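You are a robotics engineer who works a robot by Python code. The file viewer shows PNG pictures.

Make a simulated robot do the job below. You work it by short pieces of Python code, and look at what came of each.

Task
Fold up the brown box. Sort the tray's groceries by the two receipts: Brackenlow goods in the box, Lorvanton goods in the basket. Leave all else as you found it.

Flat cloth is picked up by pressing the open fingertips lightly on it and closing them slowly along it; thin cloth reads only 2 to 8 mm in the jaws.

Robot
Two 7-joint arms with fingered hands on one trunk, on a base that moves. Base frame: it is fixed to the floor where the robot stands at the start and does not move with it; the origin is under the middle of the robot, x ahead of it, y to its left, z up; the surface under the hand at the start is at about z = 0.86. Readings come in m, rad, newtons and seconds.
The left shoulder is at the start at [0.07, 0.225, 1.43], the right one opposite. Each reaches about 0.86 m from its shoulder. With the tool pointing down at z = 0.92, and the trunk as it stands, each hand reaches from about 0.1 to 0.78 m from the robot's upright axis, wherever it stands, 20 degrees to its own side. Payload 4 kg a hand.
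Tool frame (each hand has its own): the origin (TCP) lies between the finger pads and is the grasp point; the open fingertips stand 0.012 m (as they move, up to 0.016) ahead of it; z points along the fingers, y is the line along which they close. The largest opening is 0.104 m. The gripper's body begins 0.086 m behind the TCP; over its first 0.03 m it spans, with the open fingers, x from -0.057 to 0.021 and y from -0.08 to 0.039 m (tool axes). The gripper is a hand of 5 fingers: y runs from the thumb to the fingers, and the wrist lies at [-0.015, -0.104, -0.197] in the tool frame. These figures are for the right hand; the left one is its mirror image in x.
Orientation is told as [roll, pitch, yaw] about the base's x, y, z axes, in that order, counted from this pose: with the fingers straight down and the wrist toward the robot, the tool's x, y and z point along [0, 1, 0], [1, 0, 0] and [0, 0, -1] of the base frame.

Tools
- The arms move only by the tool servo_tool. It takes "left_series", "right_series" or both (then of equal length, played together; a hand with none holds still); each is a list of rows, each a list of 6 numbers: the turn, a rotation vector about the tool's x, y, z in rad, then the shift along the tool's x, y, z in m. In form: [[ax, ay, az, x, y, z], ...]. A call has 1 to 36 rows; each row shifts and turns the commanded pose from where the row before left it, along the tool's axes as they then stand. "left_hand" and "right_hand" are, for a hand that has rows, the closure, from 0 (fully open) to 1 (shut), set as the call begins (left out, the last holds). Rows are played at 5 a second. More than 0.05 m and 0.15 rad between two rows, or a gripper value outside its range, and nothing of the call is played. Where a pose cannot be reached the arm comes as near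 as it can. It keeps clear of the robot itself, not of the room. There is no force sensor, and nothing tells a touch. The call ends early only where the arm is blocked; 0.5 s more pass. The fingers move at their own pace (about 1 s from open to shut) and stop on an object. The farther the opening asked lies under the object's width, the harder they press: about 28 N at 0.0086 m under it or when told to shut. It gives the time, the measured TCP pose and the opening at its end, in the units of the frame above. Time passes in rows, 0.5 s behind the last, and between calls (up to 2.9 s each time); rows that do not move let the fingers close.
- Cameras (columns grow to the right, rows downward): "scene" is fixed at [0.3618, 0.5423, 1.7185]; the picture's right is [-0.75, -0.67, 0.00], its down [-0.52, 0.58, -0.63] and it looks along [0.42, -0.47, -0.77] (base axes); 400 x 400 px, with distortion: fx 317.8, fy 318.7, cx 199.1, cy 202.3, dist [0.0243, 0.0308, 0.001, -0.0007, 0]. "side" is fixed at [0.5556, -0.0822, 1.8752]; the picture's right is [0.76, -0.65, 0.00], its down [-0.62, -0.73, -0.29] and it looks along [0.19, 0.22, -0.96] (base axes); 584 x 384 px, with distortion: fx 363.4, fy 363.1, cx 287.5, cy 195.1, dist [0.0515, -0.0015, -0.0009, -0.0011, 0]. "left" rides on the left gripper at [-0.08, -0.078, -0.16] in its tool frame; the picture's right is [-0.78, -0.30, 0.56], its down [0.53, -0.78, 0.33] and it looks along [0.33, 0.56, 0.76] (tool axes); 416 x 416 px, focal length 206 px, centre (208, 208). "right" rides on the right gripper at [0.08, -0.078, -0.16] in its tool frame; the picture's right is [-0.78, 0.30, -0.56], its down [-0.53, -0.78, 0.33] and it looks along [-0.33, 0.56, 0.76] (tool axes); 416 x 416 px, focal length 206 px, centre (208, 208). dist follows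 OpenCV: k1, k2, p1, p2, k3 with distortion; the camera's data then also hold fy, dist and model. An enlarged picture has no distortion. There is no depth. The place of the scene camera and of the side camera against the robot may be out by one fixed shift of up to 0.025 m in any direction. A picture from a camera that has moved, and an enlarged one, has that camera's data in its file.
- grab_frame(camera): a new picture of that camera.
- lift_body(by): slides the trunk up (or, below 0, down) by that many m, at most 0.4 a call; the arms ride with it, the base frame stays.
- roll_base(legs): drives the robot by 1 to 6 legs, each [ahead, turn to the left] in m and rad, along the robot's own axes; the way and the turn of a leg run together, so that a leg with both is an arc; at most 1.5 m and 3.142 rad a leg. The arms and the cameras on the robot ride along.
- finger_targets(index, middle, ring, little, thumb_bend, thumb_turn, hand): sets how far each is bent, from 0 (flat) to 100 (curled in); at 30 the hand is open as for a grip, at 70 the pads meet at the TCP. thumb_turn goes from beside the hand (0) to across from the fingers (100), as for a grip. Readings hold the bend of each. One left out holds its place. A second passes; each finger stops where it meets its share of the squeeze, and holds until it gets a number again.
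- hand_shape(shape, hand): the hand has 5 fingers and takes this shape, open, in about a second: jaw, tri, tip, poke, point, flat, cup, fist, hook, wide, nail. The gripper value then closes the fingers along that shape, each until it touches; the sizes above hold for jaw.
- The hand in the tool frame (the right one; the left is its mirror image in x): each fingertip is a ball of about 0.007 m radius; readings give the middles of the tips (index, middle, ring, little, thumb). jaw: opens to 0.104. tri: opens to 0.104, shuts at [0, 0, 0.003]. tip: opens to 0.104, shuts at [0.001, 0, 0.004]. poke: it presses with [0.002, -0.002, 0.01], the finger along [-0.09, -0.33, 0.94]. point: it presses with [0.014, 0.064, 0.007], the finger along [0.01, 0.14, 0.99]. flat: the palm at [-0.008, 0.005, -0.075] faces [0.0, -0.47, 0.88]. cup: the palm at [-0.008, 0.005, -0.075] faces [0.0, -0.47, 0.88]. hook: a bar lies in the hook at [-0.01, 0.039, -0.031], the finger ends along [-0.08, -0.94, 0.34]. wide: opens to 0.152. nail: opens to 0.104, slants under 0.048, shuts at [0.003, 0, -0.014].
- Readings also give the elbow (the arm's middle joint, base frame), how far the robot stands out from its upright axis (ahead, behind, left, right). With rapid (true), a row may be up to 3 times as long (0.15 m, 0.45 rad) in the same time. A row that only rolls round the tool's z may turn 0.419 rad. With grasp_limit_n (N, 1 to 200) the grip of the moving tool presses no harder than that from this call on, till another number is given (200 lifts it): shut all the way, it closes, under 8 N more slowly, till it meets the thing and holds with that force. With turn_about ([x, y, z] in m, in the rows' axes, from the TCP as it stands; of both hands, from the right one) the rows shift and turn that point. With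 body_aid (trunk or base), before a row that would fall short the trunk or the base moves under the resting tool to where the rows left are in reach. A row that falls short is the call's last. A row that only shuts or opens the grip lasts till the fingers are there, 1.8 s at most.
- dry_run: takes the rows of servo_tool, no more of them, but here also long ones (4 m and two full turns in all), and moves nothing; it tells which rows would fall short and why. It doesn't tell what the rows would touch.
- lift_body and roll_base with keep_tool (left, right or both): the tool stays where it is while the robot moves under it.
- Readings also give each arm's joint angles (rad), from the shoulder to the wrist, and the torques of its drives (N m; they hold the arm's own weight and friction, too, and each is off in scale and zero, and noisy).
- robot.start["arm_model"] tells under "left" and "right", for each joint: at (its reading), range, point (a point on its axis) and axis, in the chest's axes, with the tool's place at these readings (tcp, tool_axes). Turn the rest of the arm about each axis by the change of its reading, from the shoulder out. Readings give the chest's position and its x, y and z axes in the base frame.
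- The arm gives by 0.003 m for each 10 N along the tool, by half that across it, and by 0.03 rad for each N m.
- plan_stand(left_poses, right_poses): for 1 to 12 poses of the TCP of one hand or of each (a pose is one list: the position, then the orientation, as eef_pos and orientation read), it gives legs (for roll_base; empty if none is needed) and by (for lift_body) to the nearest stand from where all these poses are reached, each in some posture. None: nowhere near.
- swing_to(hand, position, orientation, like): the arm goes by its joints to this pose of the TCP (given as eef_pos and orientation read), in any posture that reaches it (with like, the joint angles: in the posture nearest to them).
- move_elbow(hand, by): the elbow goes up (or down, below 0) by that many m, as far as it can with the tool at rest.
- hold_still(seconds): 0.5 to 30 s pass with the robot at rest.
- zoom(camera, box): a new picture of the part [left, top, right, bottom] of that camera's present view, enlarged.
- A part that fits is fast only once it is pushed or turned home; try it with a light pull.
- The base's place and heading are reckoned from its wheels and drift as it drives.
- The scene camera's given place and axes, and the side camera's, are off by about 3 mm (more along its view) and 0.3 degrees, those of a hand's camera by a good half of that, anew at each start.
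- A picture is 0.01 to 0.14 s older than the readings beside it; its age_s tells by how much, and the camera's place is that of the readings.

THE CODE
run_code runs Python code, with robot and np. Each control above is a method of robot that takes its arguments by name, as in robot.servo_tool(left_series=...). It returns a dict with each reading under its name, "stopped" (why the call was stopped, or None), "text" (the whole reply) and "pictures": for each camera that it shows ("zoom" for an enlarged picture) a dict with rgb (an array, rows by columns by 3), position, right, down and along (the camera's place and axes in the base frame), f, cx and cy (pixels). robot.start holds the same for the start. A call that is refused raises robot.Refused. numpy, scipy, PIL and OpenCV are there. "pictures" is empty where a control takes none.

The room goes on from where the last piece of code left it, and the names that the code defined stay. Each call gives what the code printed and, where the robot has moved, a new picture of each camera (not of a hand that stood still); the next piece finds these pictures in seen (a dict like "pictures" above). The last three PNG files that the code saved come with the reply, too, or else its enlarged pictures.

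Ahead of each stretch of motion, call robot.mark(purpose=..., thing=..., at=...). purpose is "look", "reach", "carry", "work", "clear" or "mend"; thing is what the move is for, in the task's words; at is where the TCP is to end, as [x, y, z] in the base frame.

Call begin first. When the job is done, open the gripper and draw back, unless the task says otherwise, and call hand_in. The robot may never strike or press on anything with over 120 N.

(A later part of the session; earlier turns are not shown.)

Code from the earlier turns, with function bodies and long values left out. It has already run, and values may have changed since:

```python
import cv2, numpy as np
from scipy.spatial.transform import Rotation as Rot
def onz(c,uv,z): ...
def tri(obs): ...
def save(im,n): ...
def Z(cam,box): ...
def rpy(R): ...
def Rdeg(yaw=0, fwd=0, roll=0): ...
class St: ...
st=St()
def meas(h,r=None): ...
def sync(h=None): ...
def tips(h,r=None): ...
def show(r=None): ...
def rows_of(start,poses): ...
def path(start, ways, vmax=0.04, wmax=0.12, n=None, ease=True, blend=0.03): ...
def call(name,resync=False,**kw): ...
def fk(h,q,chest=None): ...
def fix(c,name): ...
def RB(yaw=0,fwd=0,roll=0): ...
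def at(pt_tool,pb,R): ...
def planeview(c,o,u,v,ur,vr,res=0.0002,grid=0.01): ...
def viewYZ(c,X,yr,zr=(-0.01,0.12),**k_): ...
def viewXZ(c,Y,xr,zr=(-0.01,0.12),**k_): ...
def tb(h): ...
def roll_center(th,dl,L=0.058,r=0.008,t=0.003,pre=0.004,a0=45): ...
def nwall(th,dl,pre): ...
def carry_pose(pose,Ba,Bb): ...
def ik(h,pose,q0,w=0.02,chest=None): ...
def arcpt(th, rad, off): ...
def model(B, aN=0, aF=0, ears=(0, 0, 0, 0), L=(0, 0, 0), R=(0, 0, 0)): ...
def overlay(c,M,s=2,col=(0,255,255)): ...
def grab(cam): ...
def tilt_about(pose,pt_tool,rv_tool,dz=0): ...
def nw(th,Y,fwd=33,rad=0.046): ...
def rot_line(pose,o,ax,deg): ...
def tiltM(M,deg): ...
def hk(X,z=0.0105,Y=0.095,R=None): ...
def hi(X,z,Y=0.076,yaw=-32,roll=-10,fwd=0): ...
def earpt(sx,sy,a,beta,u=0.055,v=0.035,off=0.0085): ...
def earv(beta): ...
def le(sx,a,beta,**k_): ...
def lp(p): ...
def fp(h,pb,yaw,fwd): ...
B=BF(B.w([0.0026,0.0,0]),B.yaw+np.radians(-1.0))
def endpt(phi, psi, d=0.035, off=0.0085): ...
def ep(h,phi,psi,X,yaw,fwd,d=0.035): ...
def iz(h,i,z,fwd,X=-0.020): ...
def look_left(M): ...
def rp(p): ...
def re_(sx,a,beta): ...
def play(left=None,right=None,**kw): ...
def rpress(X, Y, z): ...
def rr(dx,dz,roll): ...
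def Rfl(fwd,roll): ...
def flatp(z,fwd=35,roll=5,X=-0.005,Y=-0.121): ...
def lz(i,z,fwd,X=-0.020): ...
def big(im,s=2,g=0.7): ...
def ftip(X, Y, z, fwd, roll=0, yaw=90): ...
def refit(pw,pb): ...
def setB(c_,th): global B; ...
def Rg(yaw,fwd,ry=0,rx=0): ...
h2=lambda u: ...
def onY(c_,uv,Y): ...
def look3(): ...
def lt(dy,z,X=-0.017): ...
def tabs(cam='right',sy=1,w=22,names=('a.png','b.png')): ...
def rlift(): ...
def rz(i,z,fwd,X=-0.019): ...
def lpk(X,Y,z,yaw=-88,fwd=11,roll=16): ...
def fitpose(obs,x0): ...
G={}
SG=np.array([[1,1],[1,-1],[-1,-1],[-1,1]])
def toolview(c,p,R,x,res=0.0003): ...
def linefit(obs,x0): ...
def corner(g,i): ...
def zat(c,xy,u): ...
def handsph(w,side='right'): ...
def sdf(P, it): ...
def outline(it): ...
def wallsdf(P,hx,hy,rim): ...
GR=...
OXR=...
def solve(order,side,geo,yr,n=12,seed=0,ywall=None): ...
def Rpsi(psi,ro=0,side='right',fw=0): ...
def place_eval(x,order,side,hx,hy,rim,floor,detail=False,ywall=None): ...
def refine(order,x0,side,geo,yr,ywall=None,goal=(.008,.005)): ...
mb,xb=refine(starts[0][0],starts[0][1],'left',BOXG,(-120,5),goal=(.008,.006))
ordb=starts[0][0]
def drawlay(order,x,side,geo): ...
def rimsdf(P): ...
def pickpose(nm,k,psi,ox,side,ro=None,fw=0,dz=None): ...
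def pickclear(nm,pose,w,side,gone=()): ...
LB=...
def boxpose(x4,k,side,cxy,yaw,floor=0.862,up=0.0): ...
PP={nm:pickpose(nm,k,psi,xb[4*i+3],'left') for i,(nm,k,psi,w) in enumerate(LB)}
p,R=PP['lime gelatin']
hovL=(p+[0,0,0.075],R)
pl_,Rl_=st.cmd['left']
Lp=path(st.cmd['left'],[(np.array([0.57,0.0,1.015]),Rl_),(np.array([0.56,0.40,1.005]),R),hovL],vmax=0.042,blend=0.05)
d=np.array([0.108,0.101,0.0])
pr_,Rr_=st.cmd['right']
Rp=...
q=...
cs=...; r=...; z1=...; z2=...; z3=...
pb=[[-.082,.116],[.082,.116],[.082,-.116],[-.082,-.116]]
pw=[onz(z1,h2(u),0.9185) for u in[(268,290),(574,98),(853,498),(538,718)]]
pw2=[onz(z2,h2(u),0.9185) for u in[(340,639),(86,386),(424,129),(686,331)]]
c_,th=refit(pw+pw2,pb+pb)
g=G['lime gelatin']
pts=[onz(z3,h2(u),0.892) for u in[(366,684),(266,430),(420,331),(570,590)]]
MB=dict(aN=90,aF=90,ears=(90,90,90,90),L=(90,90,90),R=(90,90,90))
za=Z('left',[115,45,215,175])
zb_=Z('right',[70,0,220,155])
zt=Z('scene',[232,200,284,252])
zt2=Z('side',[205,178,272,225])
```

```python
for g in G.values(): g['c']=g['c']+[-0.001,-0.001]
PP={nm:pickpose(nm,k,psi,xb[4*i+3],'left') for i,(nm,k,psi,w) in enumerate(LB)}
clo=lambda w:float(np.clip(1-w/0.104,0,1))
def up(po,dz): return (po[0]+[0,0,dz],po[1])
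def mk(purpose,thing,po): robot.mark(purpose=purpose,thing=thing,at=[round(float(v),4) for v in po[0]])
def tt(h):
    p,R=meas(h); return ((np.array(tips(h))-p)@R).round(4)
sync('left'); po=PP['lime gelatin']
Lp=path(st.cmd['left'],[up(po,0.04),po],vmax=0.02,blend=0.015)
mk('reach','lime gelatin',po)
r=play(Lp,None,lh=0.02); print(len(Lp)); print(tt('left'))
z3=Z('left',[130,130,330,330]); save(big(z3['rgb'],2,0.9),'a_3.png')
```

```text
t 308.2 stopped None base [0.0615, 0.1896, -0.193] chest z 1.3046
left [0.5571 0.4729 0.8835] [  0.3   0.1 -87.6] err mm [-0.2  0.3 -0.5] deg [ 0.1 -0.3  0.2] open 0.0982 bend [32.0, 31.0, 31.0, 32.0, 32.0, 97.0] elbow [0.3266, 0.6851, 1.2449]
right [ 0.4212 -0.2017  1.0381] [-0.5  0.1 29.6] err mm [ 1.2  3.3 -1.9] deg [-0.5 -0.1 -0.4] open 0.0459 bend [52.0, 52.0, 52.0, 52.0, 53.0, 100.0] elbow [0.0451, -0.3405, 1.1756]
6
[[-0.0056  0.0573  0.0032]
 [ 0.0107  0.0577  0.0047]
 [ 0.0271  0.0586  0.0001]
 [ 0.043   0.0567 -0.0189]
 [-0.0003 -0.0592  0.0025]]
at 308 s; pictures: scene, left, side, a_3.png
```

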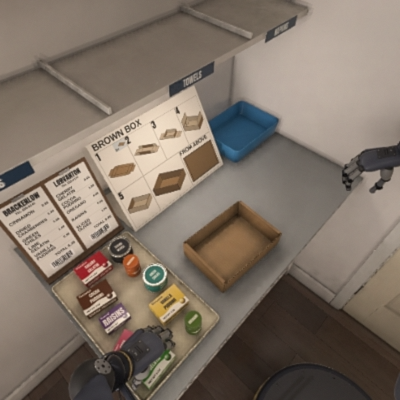

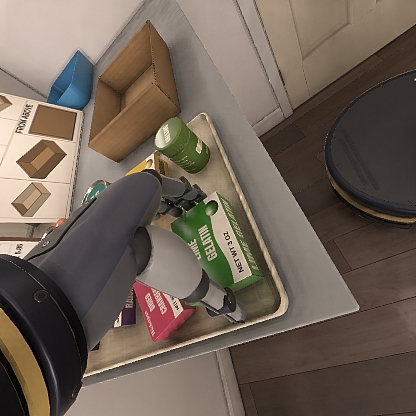

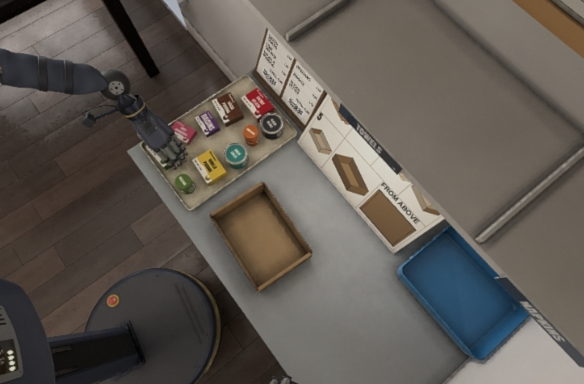

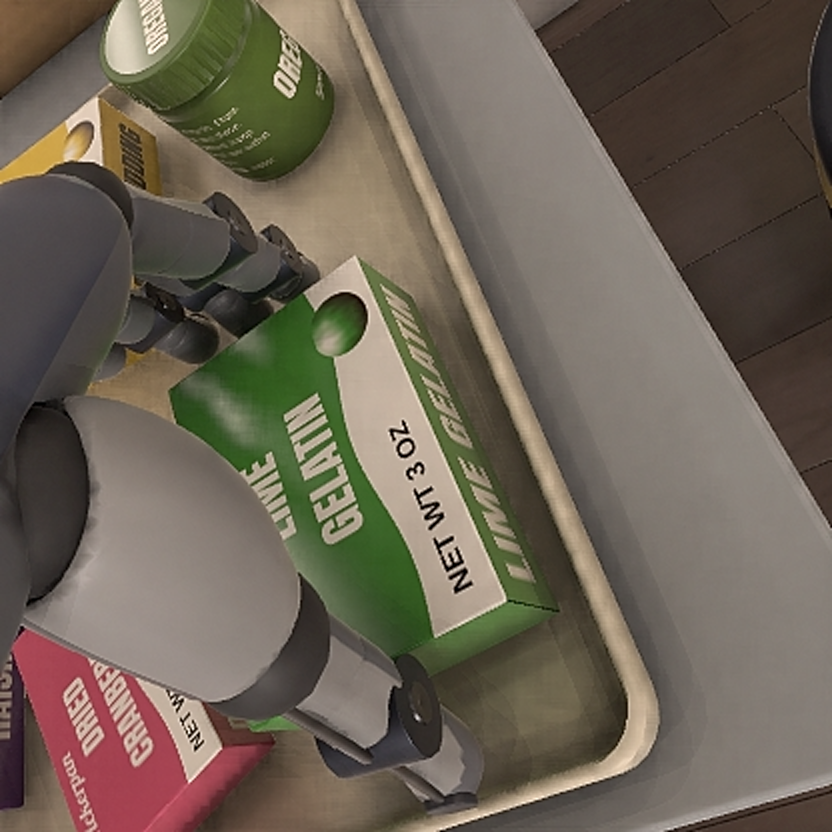

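```python
def plc(i,up_=0.0): return boxpose(xb[4*i:4*i+4],ordb[i],'left',B.c[:2],np.degrees(B.yaw),up=up_)
def slerp(Ra,Rb,f): return Ra@Rot.from_rotvec(Rot.from_matrix(Ra.T@Rb).as_rotvec()*f).as_matrix()
def arch(a,b,zc,end=None,vmax=0.036,wmax=0.125,blend=0.03,via=None,lift0=None):
    # straight up from a, across at height zc (turning on the way), straight down onto b
    w=[(np.r_[a[0][:2],zc],a[1])]
    if via is not None: w+=via
    w+=[(np.r_[b[0][:2],zc],b[1]),b]
    return path(a,w,vmax=vmax,wmax=wmax,blend=blend)
a=st.cmd['left']; tgt=plc(0); hv=(np.r_[tgt[0][:2],0.955],tgt[1])
Lp=[a]+arch(a,hv,0.985); print(len(Lp))
r=play(Lp,None,dry=True)
if 'every row is in reach' in r['text']:
    mk('carry','lime gelatin',tgt)
    r=play(Lp,None,lh=clo(0.071),grasp_limit_n=16); print(tt('left'))
    z3=Z('left',[130,130,330,330]); save(big(z3['rgb'],2,0.9),'a_3.png')
```

```text
19
every row is in reach
left fingertips at the last pose, as now bent (base frame): [[0.66, 0.013, 0.952], [0.663, 0.03, 0.951], [0.666, 0.045, 0.955], [0.666, 0.062, 0.974], [0.546, 0.034, 0.952]]
t 312.8 stopped None base [0.0615, 0.1896, -0.193] chest z 1.3044
left [0.606  0.0261 0.9549] [ 0.1  0.  -7.4] err mm [ 2.5  0.7 -0.1] deg [ 0.1 -0.  -0. ] open 0.084 bend [39.0, 38.0, 39.0, 42.0, 38.0, 99.0] elbow [0.48, 0.3622, 1.1767]
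right [ 0.4212 -0.2024  1.0384] [-0.5  0.1 29.6] err mm [ 1.2  2.6 -1.6] deg [-0.5 -0.1 -0.4] open 0.0459 bend [52.0, 52.0, 52.0, 52.0, 53.0, 100.0] elbow [0.0415, -0.3457, 1.1801]
[[-0.0058  0.0476  0.0041]
 [ 0.0105  0.0474  0.0039]
 [ 0.0268  0.0471  0.0008]
 [ 0.0433  0.0469 -0.0133]
 [-0.0003 -0.0473  0.0037]]
at 313 s; pictures: scene, left, side, a_3.png
```

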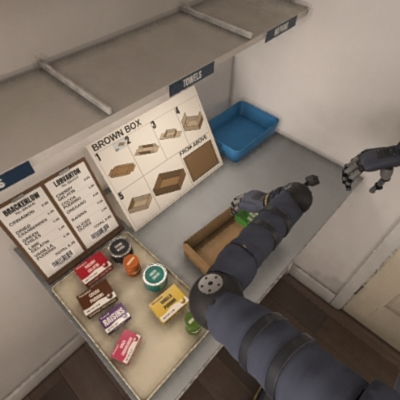

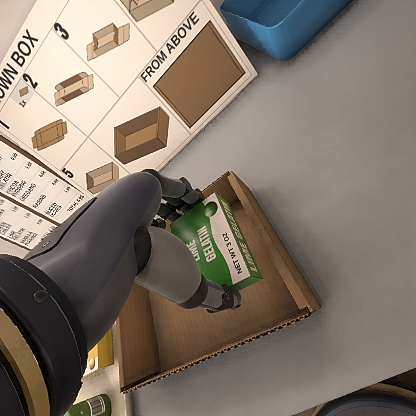

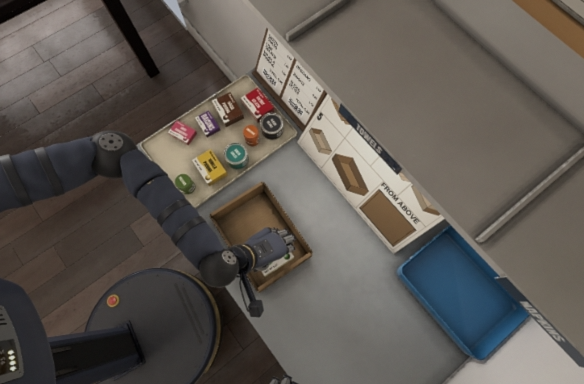

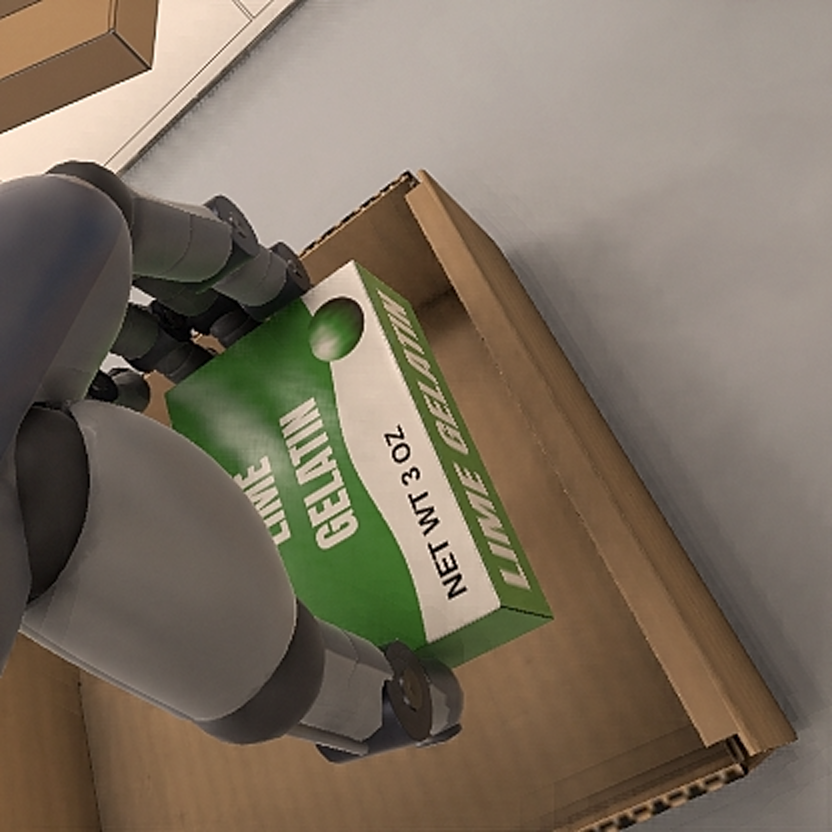

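```python
zt_=meas('left')[0][2]+0.008
print([B.b(onz(z3,h2(u),zt_))[:2].round(4) for u in[(352,260),(502,607),(165,393)]])
print('wall',[B.b(onz(z3,h2(u),0.9215))[:2].round(4) for u in[(408,197),(706,747)]])
print('plan',xb[:4],B.b(tgt[0]),B.b(meas('left')[0]))
```

```text
[array([ 0.0361, -0.1028]), array([-0.0498, -0.1007]), array([ 0.0379, -0.0406])]
wall [array([ 0.0762, -0.1131]), array([-0.0804, -0.1123])]
plan [-0.0119 -0.0718 -1.6159 -0.0049] [-0.0121 -0.0767  0.023 ] [-0.0096 -0.0757  0.0959]
at 313 s; pictures: none, as the robot has not moved
```

```python
sync('left'); a=st.cmd['left']
tgt=(np.r_[(a[0]+B.R@[-0.005,-0.002,0])[:2],0.8815],plc(0)[1])
Lp=path(a,[up(tgt,0.05),tgt],vmax=0.018,blend=0.012)
mk('carry','lime gelatin',tgt); r=play(Lp,None)
gone=['lime gelatin']; g=G['dried cranberries']
for ox in(-.015,-.011,-.008):
    for fw in(0,5):
        po=pickpose('dried cranberries','smS',g['yaw'],ox,'left',fw=fw); po=(po[0]-po[1][:,1]*0.0015,po[1])
        print(ox,fw,pickclear('',po,.055,'left',gone))
z3=Z('left',[130,130,330,330]); save(big(z3['rgb'],2,0.8),'a_3.png')
```

```text
t 314.2 stopped None base [0.0615, 0.1896, -0.193] chest z 1.3044
left [0.5998 0.0238 0.8821] [ 0.1 -0.1 -7.4] err mm [-1.  -0.8  0.6] deg [ 0.1 -0.1 -0. ] open 0.084 bend [39.0, 38.0, 39.0, 42.0, 38.0, 99.0] elbow [0.4607, 0.3552, 1.1484]
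right [ 0.4208 -0.2027  1.0383] [-0.5  0.1 29.6] err mm [ 0.8  2.3 -1.7] deg [-0.5 -0.1 -0.4] open 0.0459 bend [52.0, 52.0, 52.0, 52.0, 53.0, 100.0] elbow [0.0415, -0.3457, 1.1801]
-0.015 0 {'raisins': 1.3, 'dried cranberries': 3.5, 'floor': 3.0}
-0.015 5 {'raisins': 4.0, 'dried cranberries': 4.2, 'floor': 2.3}
-0.011 0 {'raisins': 2.9, 'dried cranberries': 3.5, 'floor': 3.0}
-0.011 5 {'raisins': 5.3, 'dried cranberries': 4.2, 'floor': 2.3}
-0.008 0 {'raisins': 4.1, 'dried cranberries': 3.5, 'rim': 9.9, 'floor': 3.0}
-0.008 5 {'raisins': 6.4, 'dried cranberries': 4.2, 'rim': 10.6, 'floor': 2.3}
at 314 s; pictures: scene, left, side, a_3.png
```

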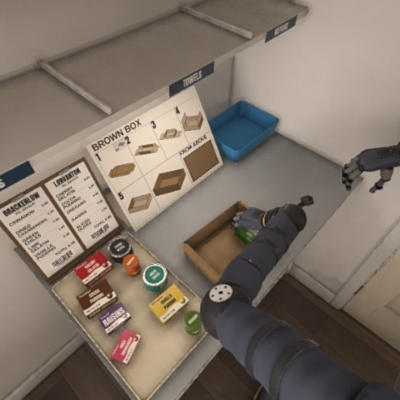

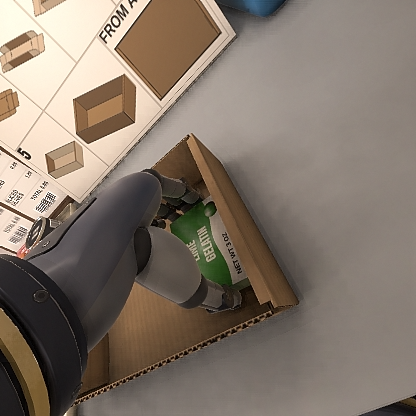

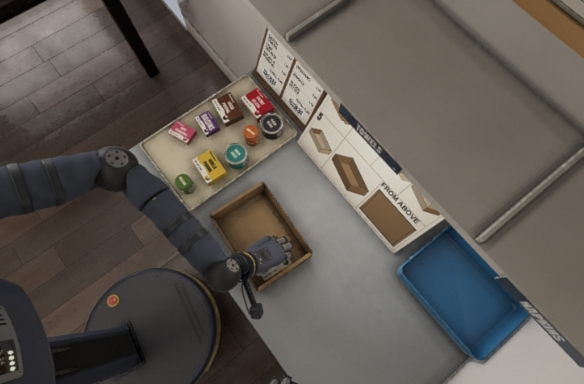

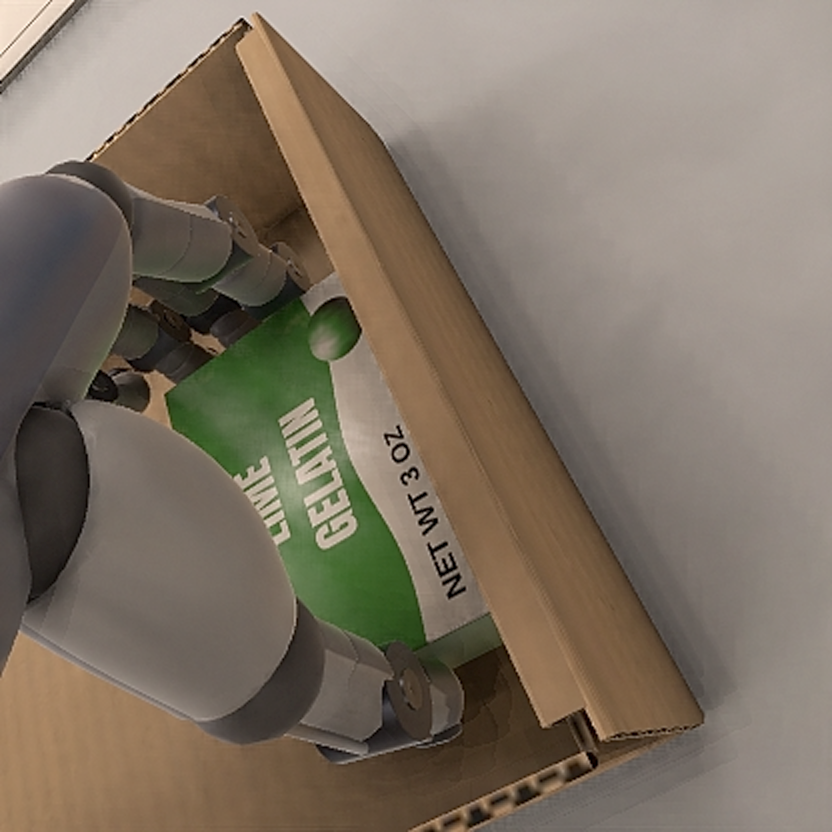

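```python
g=G['dried cranberries']; OXc=-0.012; FWc=4
po=pickpose('dried cranberries','smS',g['yaw'],OXc,'left',fw=FWc); po=(po[0]-Rpsi(g['yaw'])[:,1]*0.001+[0,0,0.0005],po[1]); PP['dried cranberries']=po
a=st.cmd['left']; Lp=[a]+arch(a,up(po,0.05),0.975); print(len(Lp))
r=play(Lp,None,dry=True)
if 'every row is in reach' in r['text']:
    mk('reach','dried cranberries',po)
    r=play(Lp,None,lh=clo(0.094)); print(tt('left'))
    z3=Z('left',[130,130,330,330]); save(big(z3['rgb'],2,0.8),'a_3.png')
    z1=Z('side',[190,165,340,300]); save(big(z1['rgb'],2,0.7),'a_1.png')
```

```text
20
every row is in reach
left fingertips at the last pose, as now bent (base frame): [[0.686, 0.492, 0.932], [0.681, 0.507, 0.932], [0.676, 0.522, 0.936], [0.668, 0.536, 0.948], [0.596, 0.465, 0.925]]
t 319.4 stopped None base [0.0615, 0.1896, -0.193] chest z 1.3067
left [0.6405 0.4799 0.9324] [-0.1 -4.  19.3] err mm [-1.6 -1.1 -1.1] deg [-0.1 -0.   0. ] open 0.0948 bend [34.0, 34.0, 34.0, 34.0, 33.0, 98.0] elbow [0.3375, 0.6779, 1.2395]
right [ 0.4208 -0.2025  1.0383] [-0.5  0.1 29.6] err mm [ 0.8  2.5 -1.7] deg [-0.5 -0.1 -0.4] open 0.0459 bend [52.0, 52.0, 52.0, 52.0, 53.0, 100.0] elbow [0.0415, -0.3457, 1.1801]
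[[-0.0062  0.0539  0.0036]
 [ 0.0112  0.0542  0.0038]
 [ 0.0279  0.0548 -0.0001]
 [ 0.043   0.0544 -0.0169]
 [ 0.0003 -0.0553  0.0032]]
at 319 s; pictures: scene, left, side, a_3.png, a_1.png
```

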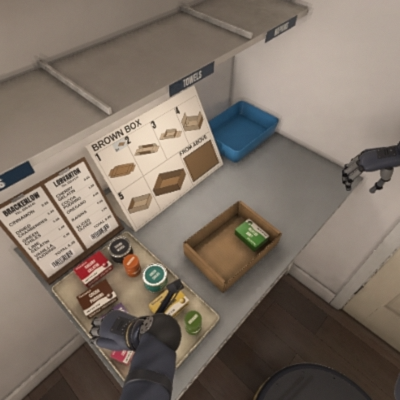

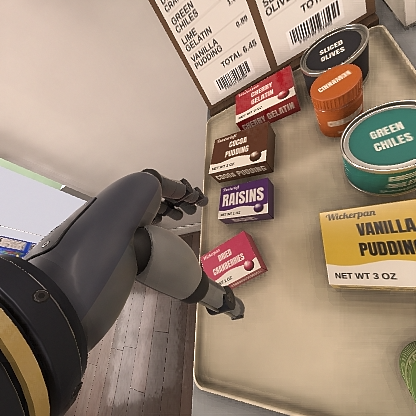

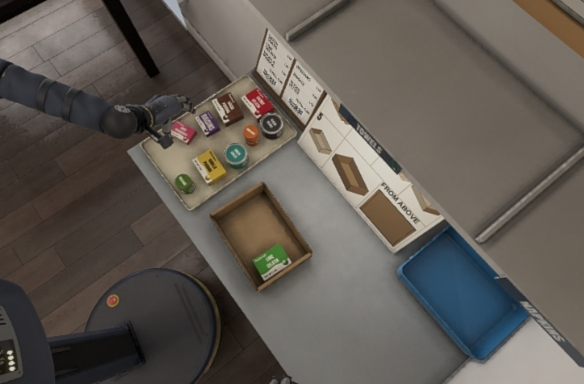

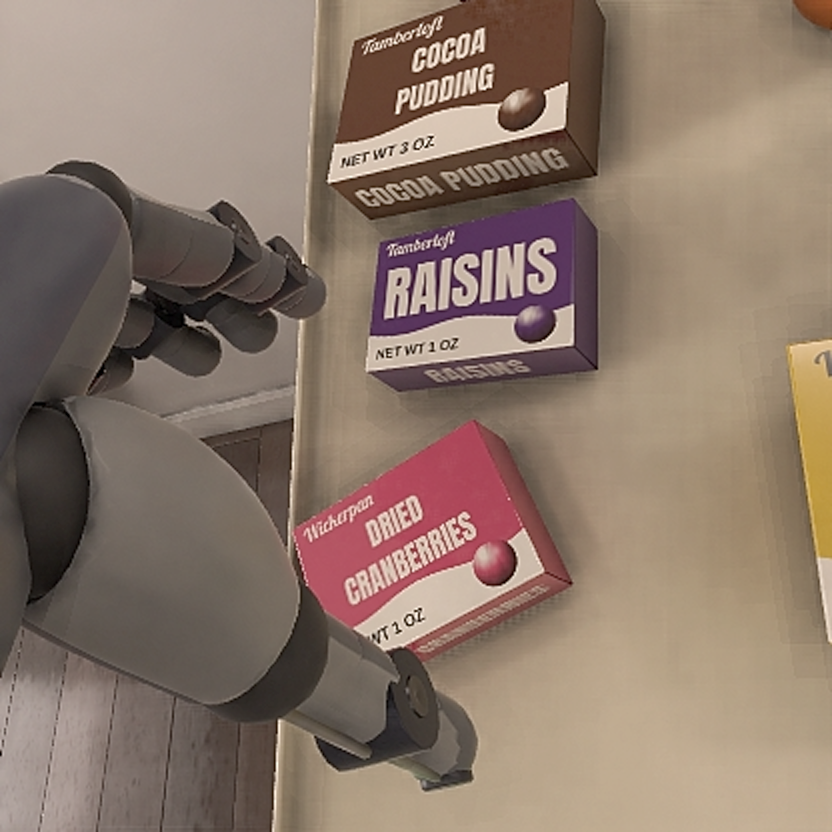

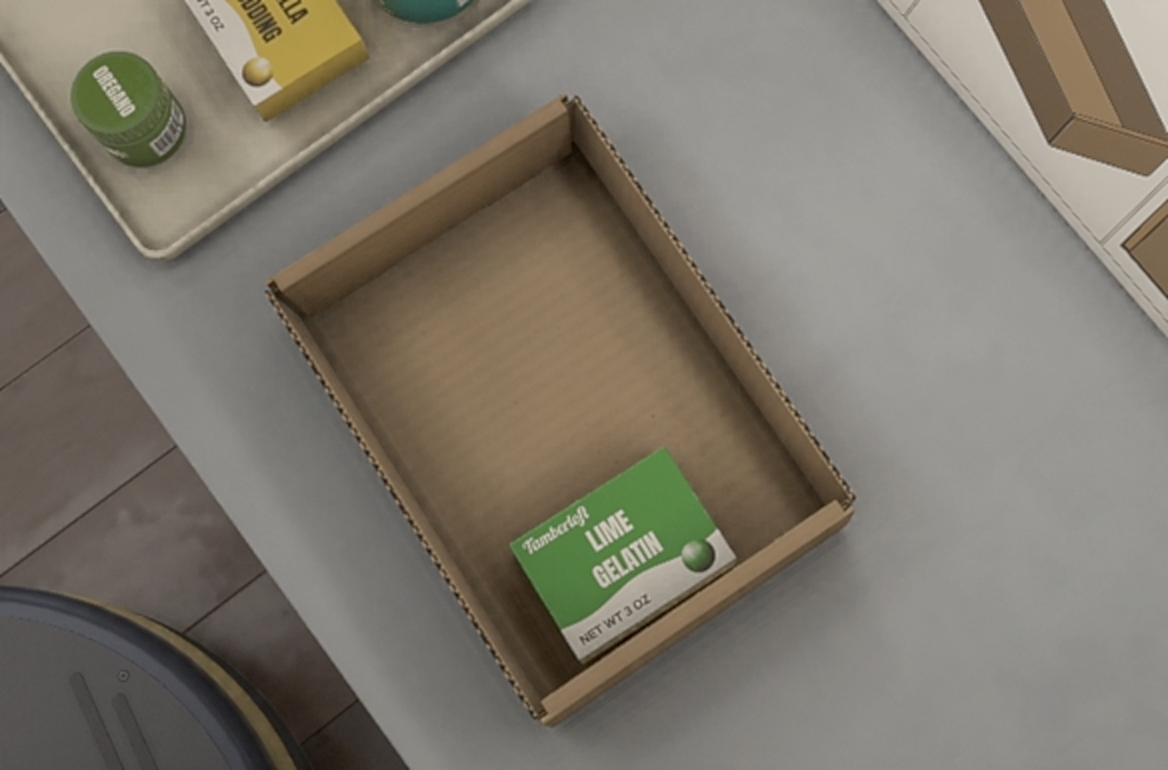

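```python
lime_b=np.array([B.b(onz(z1,h2(u),0.890))[:2] for u in[(510,545),(666,447),(737,559),(581,661)]]); print('lime in box',lime_b.round(4),lime_b.mean(0))
c1,t1=refit([onz(z3,h2(u),0.884) for u in[(295,530),(474,420),(544,570)]],(SG*[.0225,.033])[:3]); print(G['dried cranberries']['c'])
c2,t2=refit([onz(z3,h2(u),0.884) for u in[(380,236),(573,198),(575,345),(365,371)]],SG*[.0225,.033]); print(G['raisins']['c'])
```

```text
lime in box [[-0.0547 -0.0415]
 [ 0.0304 -0.0442]
 [ 0.0286 -0.1058]
 [-0.0562 -0.1039]] [-0.013  -0.0738]
res mm [[-0.1, 0.7], [0.1, -0.5], [0.0, -0.2]] c [0.6368 0.493 ] yaw 19.89
[0.639  0.4926]
res mm [[-1.9, -0.1], [-0.2, -0.5], [0.9, 0.7], [1.2, -0.1]] c [0.7116 0.4696] yaw -8.18
[0.7127 0.469 ]
at 319 s; pictures: none, as the robot has not moved
```

```python
g=G['dried cranberries']; g['c']=np.array([0.638,0.4928]); g['yaw']=19.6; G['raisins']['c']=np.array([0.7121,0.4693]); G['raisins']['yaw']=-7.6
po=pickpose('dried cranberries','smS',g['yaw'],OXc,'left',fw=FWc); po=(po[0]-Rpsi(g['yaw'])[:,1]*0.0005+[0,0,0.0005],po[1]); PP['dried cranberries']=po
print(pickclear('',po,.056,'left',gone))
sync('left'); Lp=path(st.cmd['left'],[up(po,0.035),po],vmax=0.011,blend=0.008); print(len(Lp))
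mk('reach','dried cranberries',po); r=play(Lp,None,lh=clo(0.055)); print(tt('left'))
z3=Z('left',[130,130,330,330]); save(big(z3['rgb'],2,0.8),'a_3.png')
```

```text
{'raisins': 4.4, 'dried cranberries': 5.5, 'floor': 3.5}
6
t 321.0 stopped None base [0.0615, 0.1896, -0.193] chest z 1.3066
left [0.6415 0.483  0.8845] [ 0.  -3.9 19.8] err mm [-0.1  1.7  1. ] deg [-0.   0.1  0.2] open 0.0503 bend [50.0, 49.0, 49.0, 49.0, 52.0, 100.0] elbow [0.3537, 0.6659, 1.2194]
right [ 0.4209 -0.2026  1.0384] [-0.5  0.1 29.6] err mm [ 0.9  2.4 -1.6] deg [-0.5 -0.1 -0.4] open 0.0459 bend [52.0, 52.0, 52.0, 52.0, 53.0, 100.0] elbow [0.0415, -0.3457, 1.1801]
[[-0.0061  0.0327  0.0041]
 [ 0.0099  0.0343  0.004 ]
 [ 0.0278  0.0346  0.0002]
 [ 0.042   0.037  -0.012 ]
 [-0.0001 -0.0316  0.0031]]
at 321 s; pictures: scene, left, side, a_3.png
```

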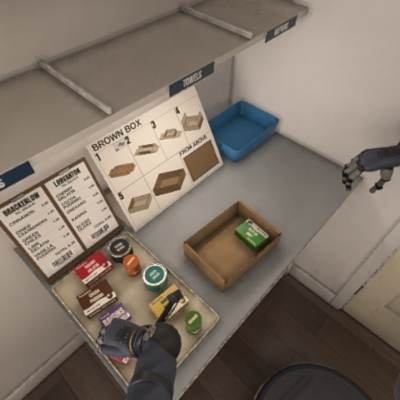

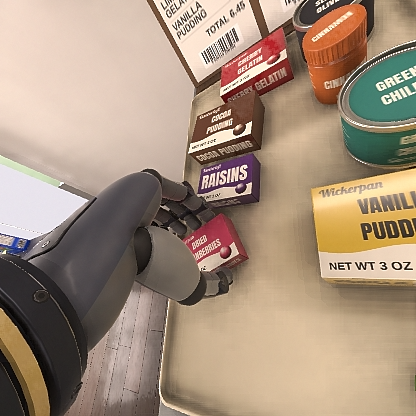

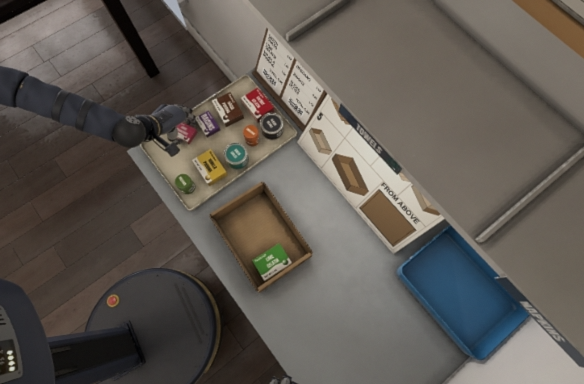

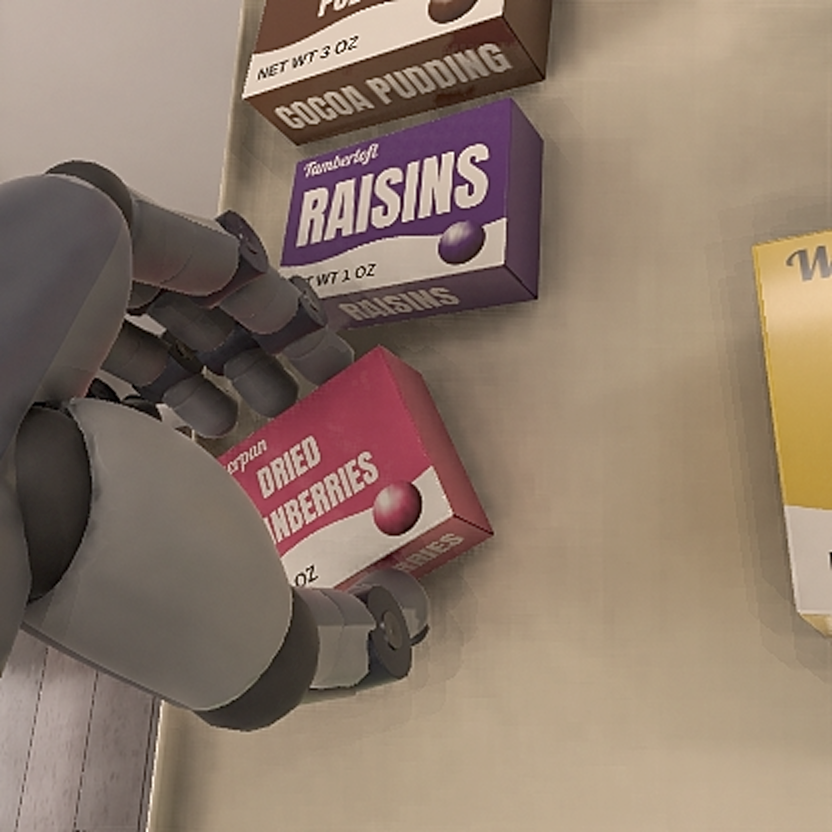

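```python
def handsph(w,side='right'):
    yt=w/2+0.007; t=(yt-0.007)/0.052
    ch=[[(0.006,yt,0.004,.007),(0.007,.023+.035*t,-.009,.008),(0.008,.036+.020*t,-.029,.0085),(0.012,.029,-.072,.012)],
        [(-.011,yt,0.004,.007),(-.011,.026+.036*t,-.009,.008),(-.011,.042+.024*t,-.028,.0085),(-.011,.030,-.072,.011)],
        [(-.028,yt+.001,0,.007),(-.028,.025+.036*t,-.012,.008),(-.028,.040+.023*t,-.032,.0085),(-.029,.028,-.074,.011)],
        [(-.043,.010+.047*t,-.012-.007*t**6,.007),(-.045,.022+.033*t,-.026,.008),(-.046,.030+.020*t,-.042,.0085),(-.047,.024,-.078,.011)],
        [(0,-yt-.001,0.003,.0075),(0,-(.022+.029*t),-.018,.0095),(0,-.040-.003*t,-.058,.014),(0,-.03,-.09,.02)]]
    out=[]
    for c in ch:
        c=np.array(c); out.append(c[0])
        for a,b,n in zip(c[:-1],c[1:],(1,2,3)):
            for i in range(1,n+1): out.append(a+(b-a)*i/n)
    out=np.array(out)
    if side=='left': out[:,0]*=-1
    return out
GR['smS']=(GR['smS'][0],.045,.0055,0); GR['smL']=(GR['smL'][0],.066,.0055,90); GR['can']=(GR['can'][0],.066,.007,0); GR['jar']=(GR['jar'][0],.042,.006,0)
HS={(k,s):handsph(min(.104,v[1]+.009),s) for k,v in GR.items() for s in('left','right')}
OXR['smS']=(-.0106,-.0104)
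BOXG=(.0815,.1095,.061,.003)
x0=xb.copy(); x0[:2]=[-.013,-.0738]
mb2,xb2=refine(ordb,x0,'left',BOXG,(-120,5),goal=(.008,.006)); print(round(mb2*1000,1),xb2.reshape(-1,4).round(4).tolist())
print([np.round(np.array(c)*1000,1).tolist() for c in place_eval(xb2,ordb,'left',*BOXG,detail=True)[1]])
a=st.cmd['left']; mk('reach','dried cranberries',up(a,-0.0058))
r=play([up(a,-0.0058)],None)
```

```text
5.2 [[-0.0117, -0.0722, -1.4613, -0.0049], [0.0395, 0.0518, -99.9223, -0.0106], [-0.0134, -0.0045, -2.113, -0.0061], [-0.0296, 0.0707, -37.1584, -0.0025], [0.0548, -0.0258, -107.3221, -0.0026]]
[[7.2, 5.2], [5.5, 5.6, 34.3, 71.5], [5.4, 24.5, 16.5, 5.2, 5.9, 5.6], [5.6, 5.8, 69.0, 78.4, 6.6, 5.6, 5.6, 10.6], [6.3, 5.7, 12.3, 7.5, 26.2, 30.5, 20.2, 5.5, 67.9, 74.3]]
t 321.7 stopped None base [0.0615, 0.1896, -0.193] chest z 1.3067
left [0.6422 0.4822 0.8784] [-0.1 -3.8 19.7] err mm [0.6 0.9 0.7] deg [-0.1  0.2  0.1] open 0.0546 bend [49.0, 49.0, 49.0, 49.0, 49.0, 100.0] elbow [0.3518, 0.6661, 1.2186]
right [ 0.4207 -0.2027  1.0384] [-0.5  0.1 29.6] err mm [ 0.7  2.3 -1.6] deg [-0.5 -0.1 -0.4] open 0.0459 bend [52.0, 52.0, 52.0, 52.0, 53.0, 100.0] elbow [0.0415, -0.3457, 1.1801]
at 322 s; pictures: scene, left, side
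```

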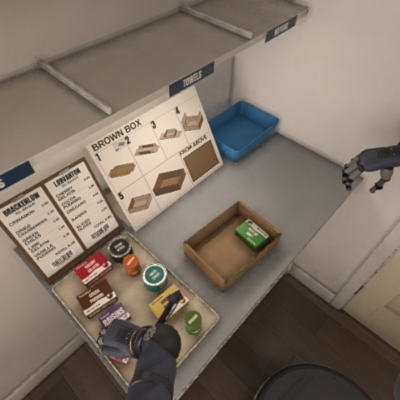

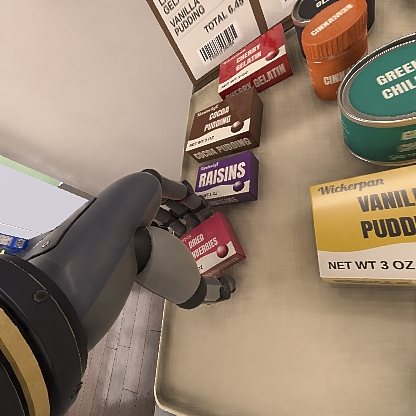

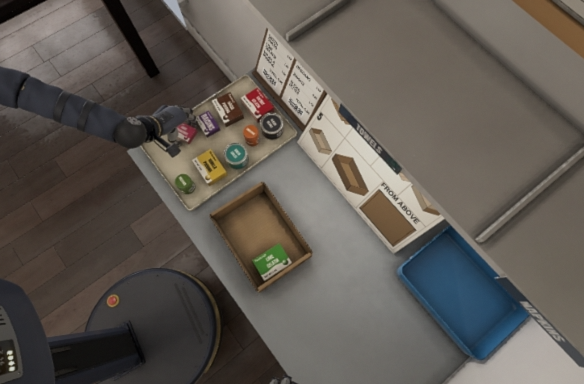

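```python
xb=xb2.copy(); xb[4:7]=[0.040,0.0505,-96]
tgt=plc(1); tgt=(tgt[0],tgt[1]@Rot.from_euler('x',-FWc,degrees=True).as_matrix()); print(np.degrees(rpy(tgt[1])) if callable(rpy) else '')
a=st.cmd['left']; hv=(np.r_[tgt[0][:2],0.948],tgt[1])
Lp=[a]+arch(a,hv,0.972,wmax=0.135); print(len(Lp))
r=play(Lp,None,dry=True)
if 'every row is in reach' in r['text']:
    mk('carry','dried cranberries',tgt)
    r=play(Lp,None,lh=clo(0.033),grasp_limit_n=12); print(tt('left'))
    z3=Z('left',[130,130,330,330]); save(big(z3['rgb'],2,0.8),'a_3.png')
```

```text
[   0.       -4.     -101.7661]
22
every row is in reach
left fingertips at the last pose, as now bent (base frame): [[0.644, 0.118, 0.946], [0.661, 0.114, 0.946], [0.677, 0.11, 0.951], [0.691, 0.106, 0.963], [0.664, 0.185, 0.943]]
t 326.9 stopped None base [0.0615, 0.1896, -0.193] chest z 1.3073
left [0.6583 0.1498 0.9472] [  -0.1   -4.  -101.6] err mm [ 0.6  0.9 -0.8] deg [0.1 0.  0.2] open 0.0409 bend [54.0, 54.0, 55.0, 58.0, 55.0, 100.0] elbow [0.4789, 0.4726, 1.2037]
right [ 0.4209 -0.2023  1.0385] [-0.5  0.1 29.6] err mm [ 0.9  2.7 -1.5] deg [-0.5 -0.1 -0.4] open 0.0459 bend [52.0, 52.0, 52.0, 52.0, 53.0, 100.0] elbow [0.0417, -0.3431, 1.1796]
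[[-0.0061  0.0279  0.0043]
 [ 0.0109  0.0274  0.0024]
 [ 0.0272  0.0268 -0.0001]
 [ 0.0418  0.0251 -0.0129]
 [-0.0004 -0.0281  0.0031]]
at 327 s; pictures: scene, left, side, a_3.png
```

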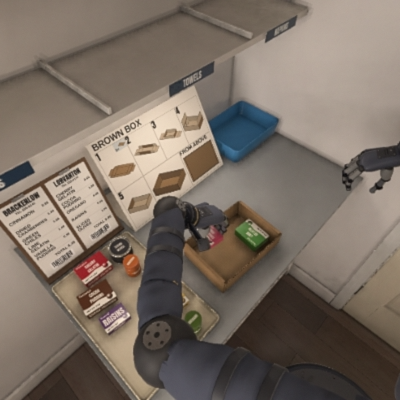

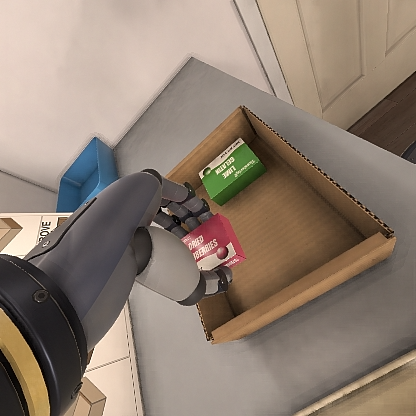

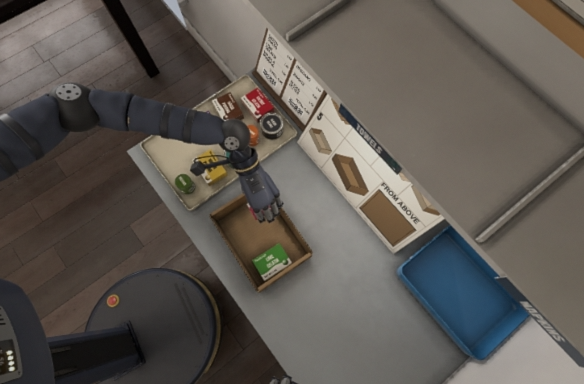

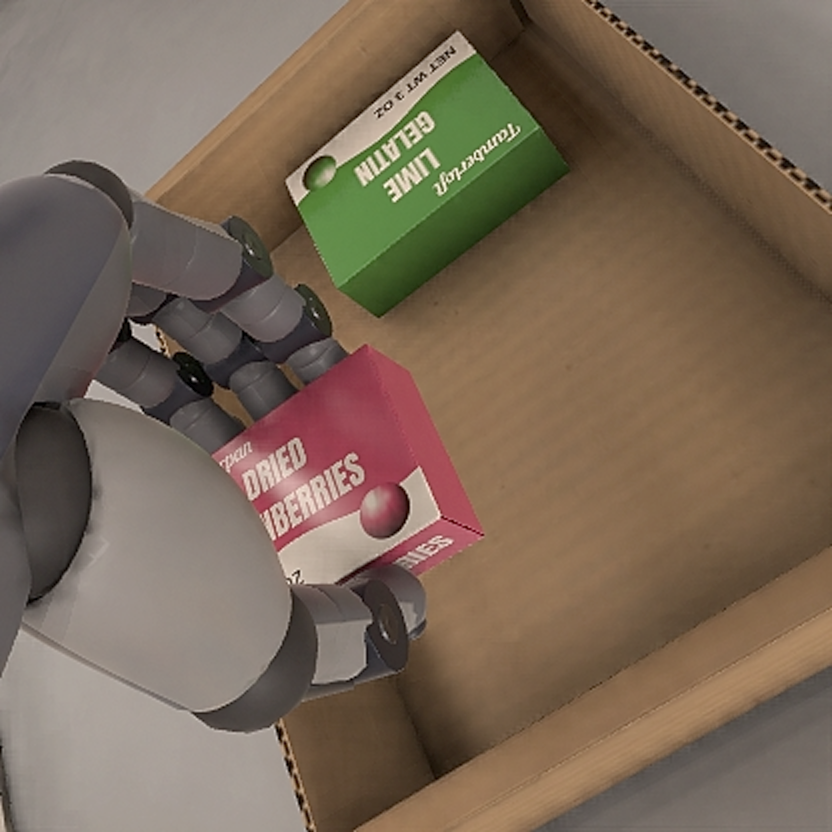

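```python
zt_=meas('left')[0][2]+0.0056
q_=[B.b(onz(z3,h2(u),zt_))[:2] for u in[(365,345),(440,514),(215,456)]]; print(np.round(q_,4),np.linalg.norm(q_[0]-q_[1]))
e=(q_[2]-q_[0])/np.linalg.norm(q_[2]-q_[0]); print('dir',e,'far corners',q_[0]+e*.066,q_[1]+e*.066)
print('lime',[B.b(onz(z3,h2(u),0.890))[:2].round(4) for u in[(538,124),(337,288),(284,180),(458,31)]])
print('floor corner',B.b(onz(z3,h2((435,778)),0.862)), 'bottom',B.b(onz(z3,h2((484,534)),zt_-0.02)))
```

```text
[[0.0092 0.0283]
 [0.0115 0.074 ]
 [0.0577 0.0261]] 0.0457507312372835
dir [ 0.999  -0.0443] far corners [0.0751 0.0253] [0.0774 0.071 ]
lime [array([-0.0567, -0.0487]), array([ 0.0295, -0.0497]), array([ 0.0284, -0.1132]), array([-0.0579, -0.1102])]
floor corner [0.0799 0.0941 0.003 ] bottom [0.0115 0.0738 0.0738]
at 327 s; pictures: none, as the robot has not moved
```

```python
sync('left'); a=st.cmd['left']
tgt=(np.r_[(a[0]+B.R@[-0.0022,0.0,0])[:2],0.8763],tgt[1])
Lp=path(a,[up(tgt,0.05),tgt],vmax=0.018,blend=0.012)
mk('carry','dried cranberries',tgt); r=play(Lp,None)
z3=Z('left',[130,130,330,330]); save(big(z3['rgb'],2,0.8),'a_2.png')
gone=['lime gelatin','dried cranberries']; g=G['vanilla pudding']
for dz in(.008,.006):
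  for w in(.099,.096):
    po=pickpose('vanilla pudding','bigL',g['yaw']-90,xb[11],'left',dz=dz); print(dz,w,pickclear('',po,w,'left',gone))
```

```text
t 328.5 stopped None base [0.0615, 0.1896, -0.193] chest z 1.3045
left [0.6541 0.1496 0.8769] [   0.2   -3.7 -102. ] err mm [-2.  -0.4  0.6] deg [ 0.2 -0.2 -0.3] open 0.0409 bend [54.0, 54.0, 55.0, 58.0, 55.0, 100.0] elbow [0.4714, 0.4553, 1.1685]
right [ 0.4209 -0.2027  1.0385] [-0.5  0.1 29.6] err mm [ 0.9  2.3 -1.5] deg [-0.5 -0.1 -0.4] open 0.0459 bend [52.0, 52.0, 52.0, 52.0, 53.0, 100.0] elbow [0.0386, -0.3429, 1.1797]
0.008 0.099 {'vanilla pudding': 2.8, 'rim': 0.6, 'floor': 9.0}
0.008 0.096 {'vanilla pudding': 2.3, 'rim': 1.8, 'floor': 9.0}
0.006 0.099 {'vanilla pudding': 4.4, 'rim': 2.1, 'floor': 11.0}
0.006 0.096 {'vanilla pudding': 4.0, 'rim': 3.1, 'floor': 11.0}
at 328 s; pictures: scene, left, side, a_2.png
```

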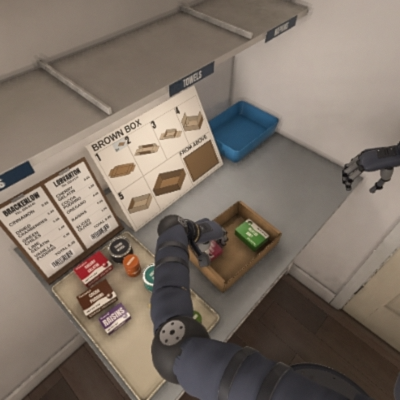

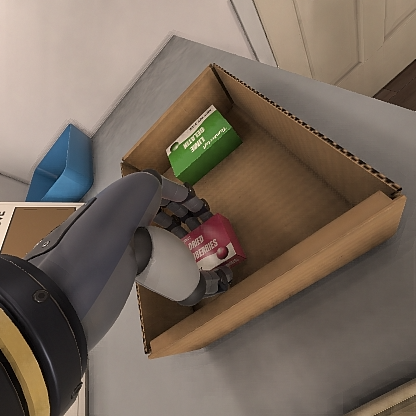

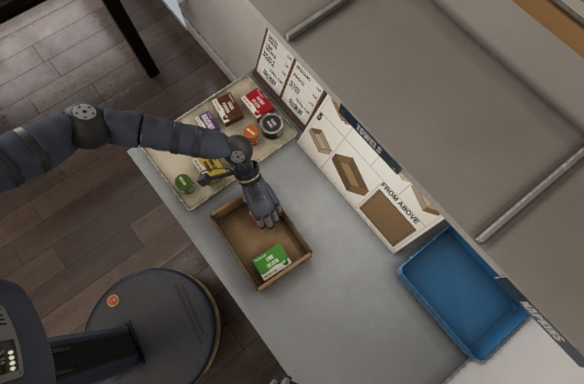

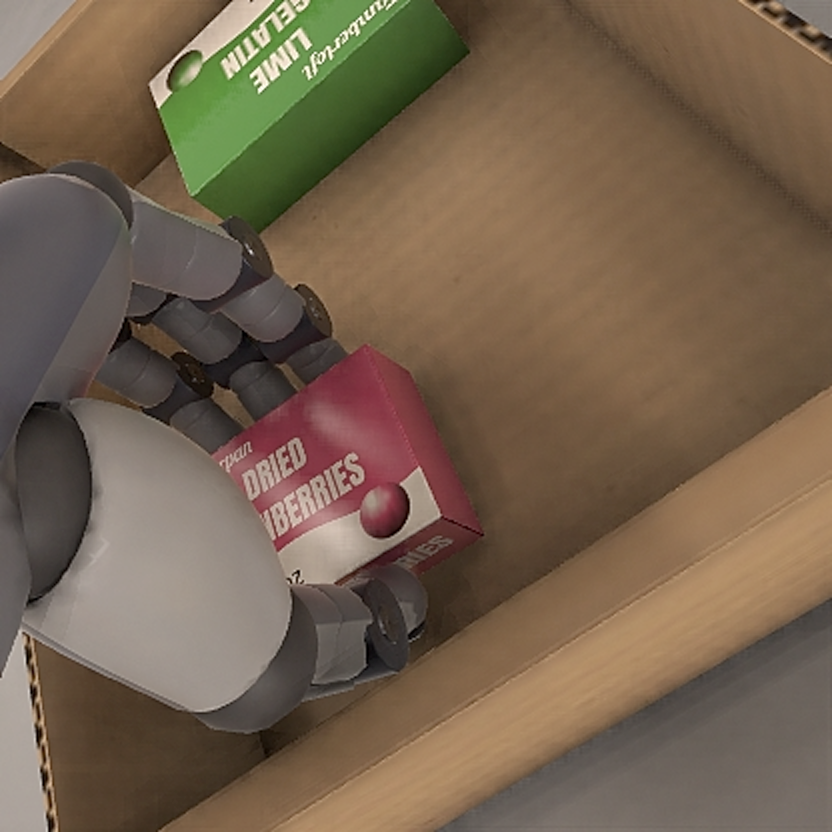

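```python
po=pickpose('vanilla pudding','bigL',g['yaw']-90,xb[11],'left',dz=0.007); PP['vanilla pudding']=po
a=st.cmd['left']; Lp=[a]+arch(a,up(po,0.06),0.965); print(len(Lp))
r=play(Lp,None,dry=True)
if 'every row is in reach' in r['text']:
    mk('reach','vanilla pudding',po)
    r=play(Lp,None,lh=clo(0.055))
    z3=Z('left',[130,130,330,330]); save(big(z3['rgb'],2,0.8),'a_3.png')
    z1=Z('side',[190,165,340,300]); save(big(z1['rgb'],2,0.7),'a_1.png')
```

```text
12
every row is in reach
left fingertips at the last pose, as now bent (base frame): [[0.618, 0.325, 0.942], [0.635, 0.324, 0.943], [0.651, 0.323, 0.946], [0.666, 0.323, 0.958], [0.63, 0.38, 0.943]]
t 332.2 stopped None base [0.0615, 0.1896, -0.193] chest z 1.3047
left [0.6288 0.3527 0.9459] [  0.1  -0.2 -96. ] err mm [1.3 0.5 0.9] deg [-0.2 -0.1 -0.5] open 0.0552 bend [49.0, 49.0, 49.0, 49.0, 49.0, 100.0] elbow [0.4077, 0.6217, 1.231]
right [ 0.421  -0.2027  1.0382] [-0.5  0.1 29.6] err mm [ 1.   2.3 -1.8] deg [-0.5 -0.1 -0.4] open 0.0459 bend [52.0, 52.0, 52.0, 52.0, 53.0, 100.0] elbow [0.0386, -0.3429, 1.1797]
at 332 s; pictures: scene, left, side, a_3.png, a_1.png
```

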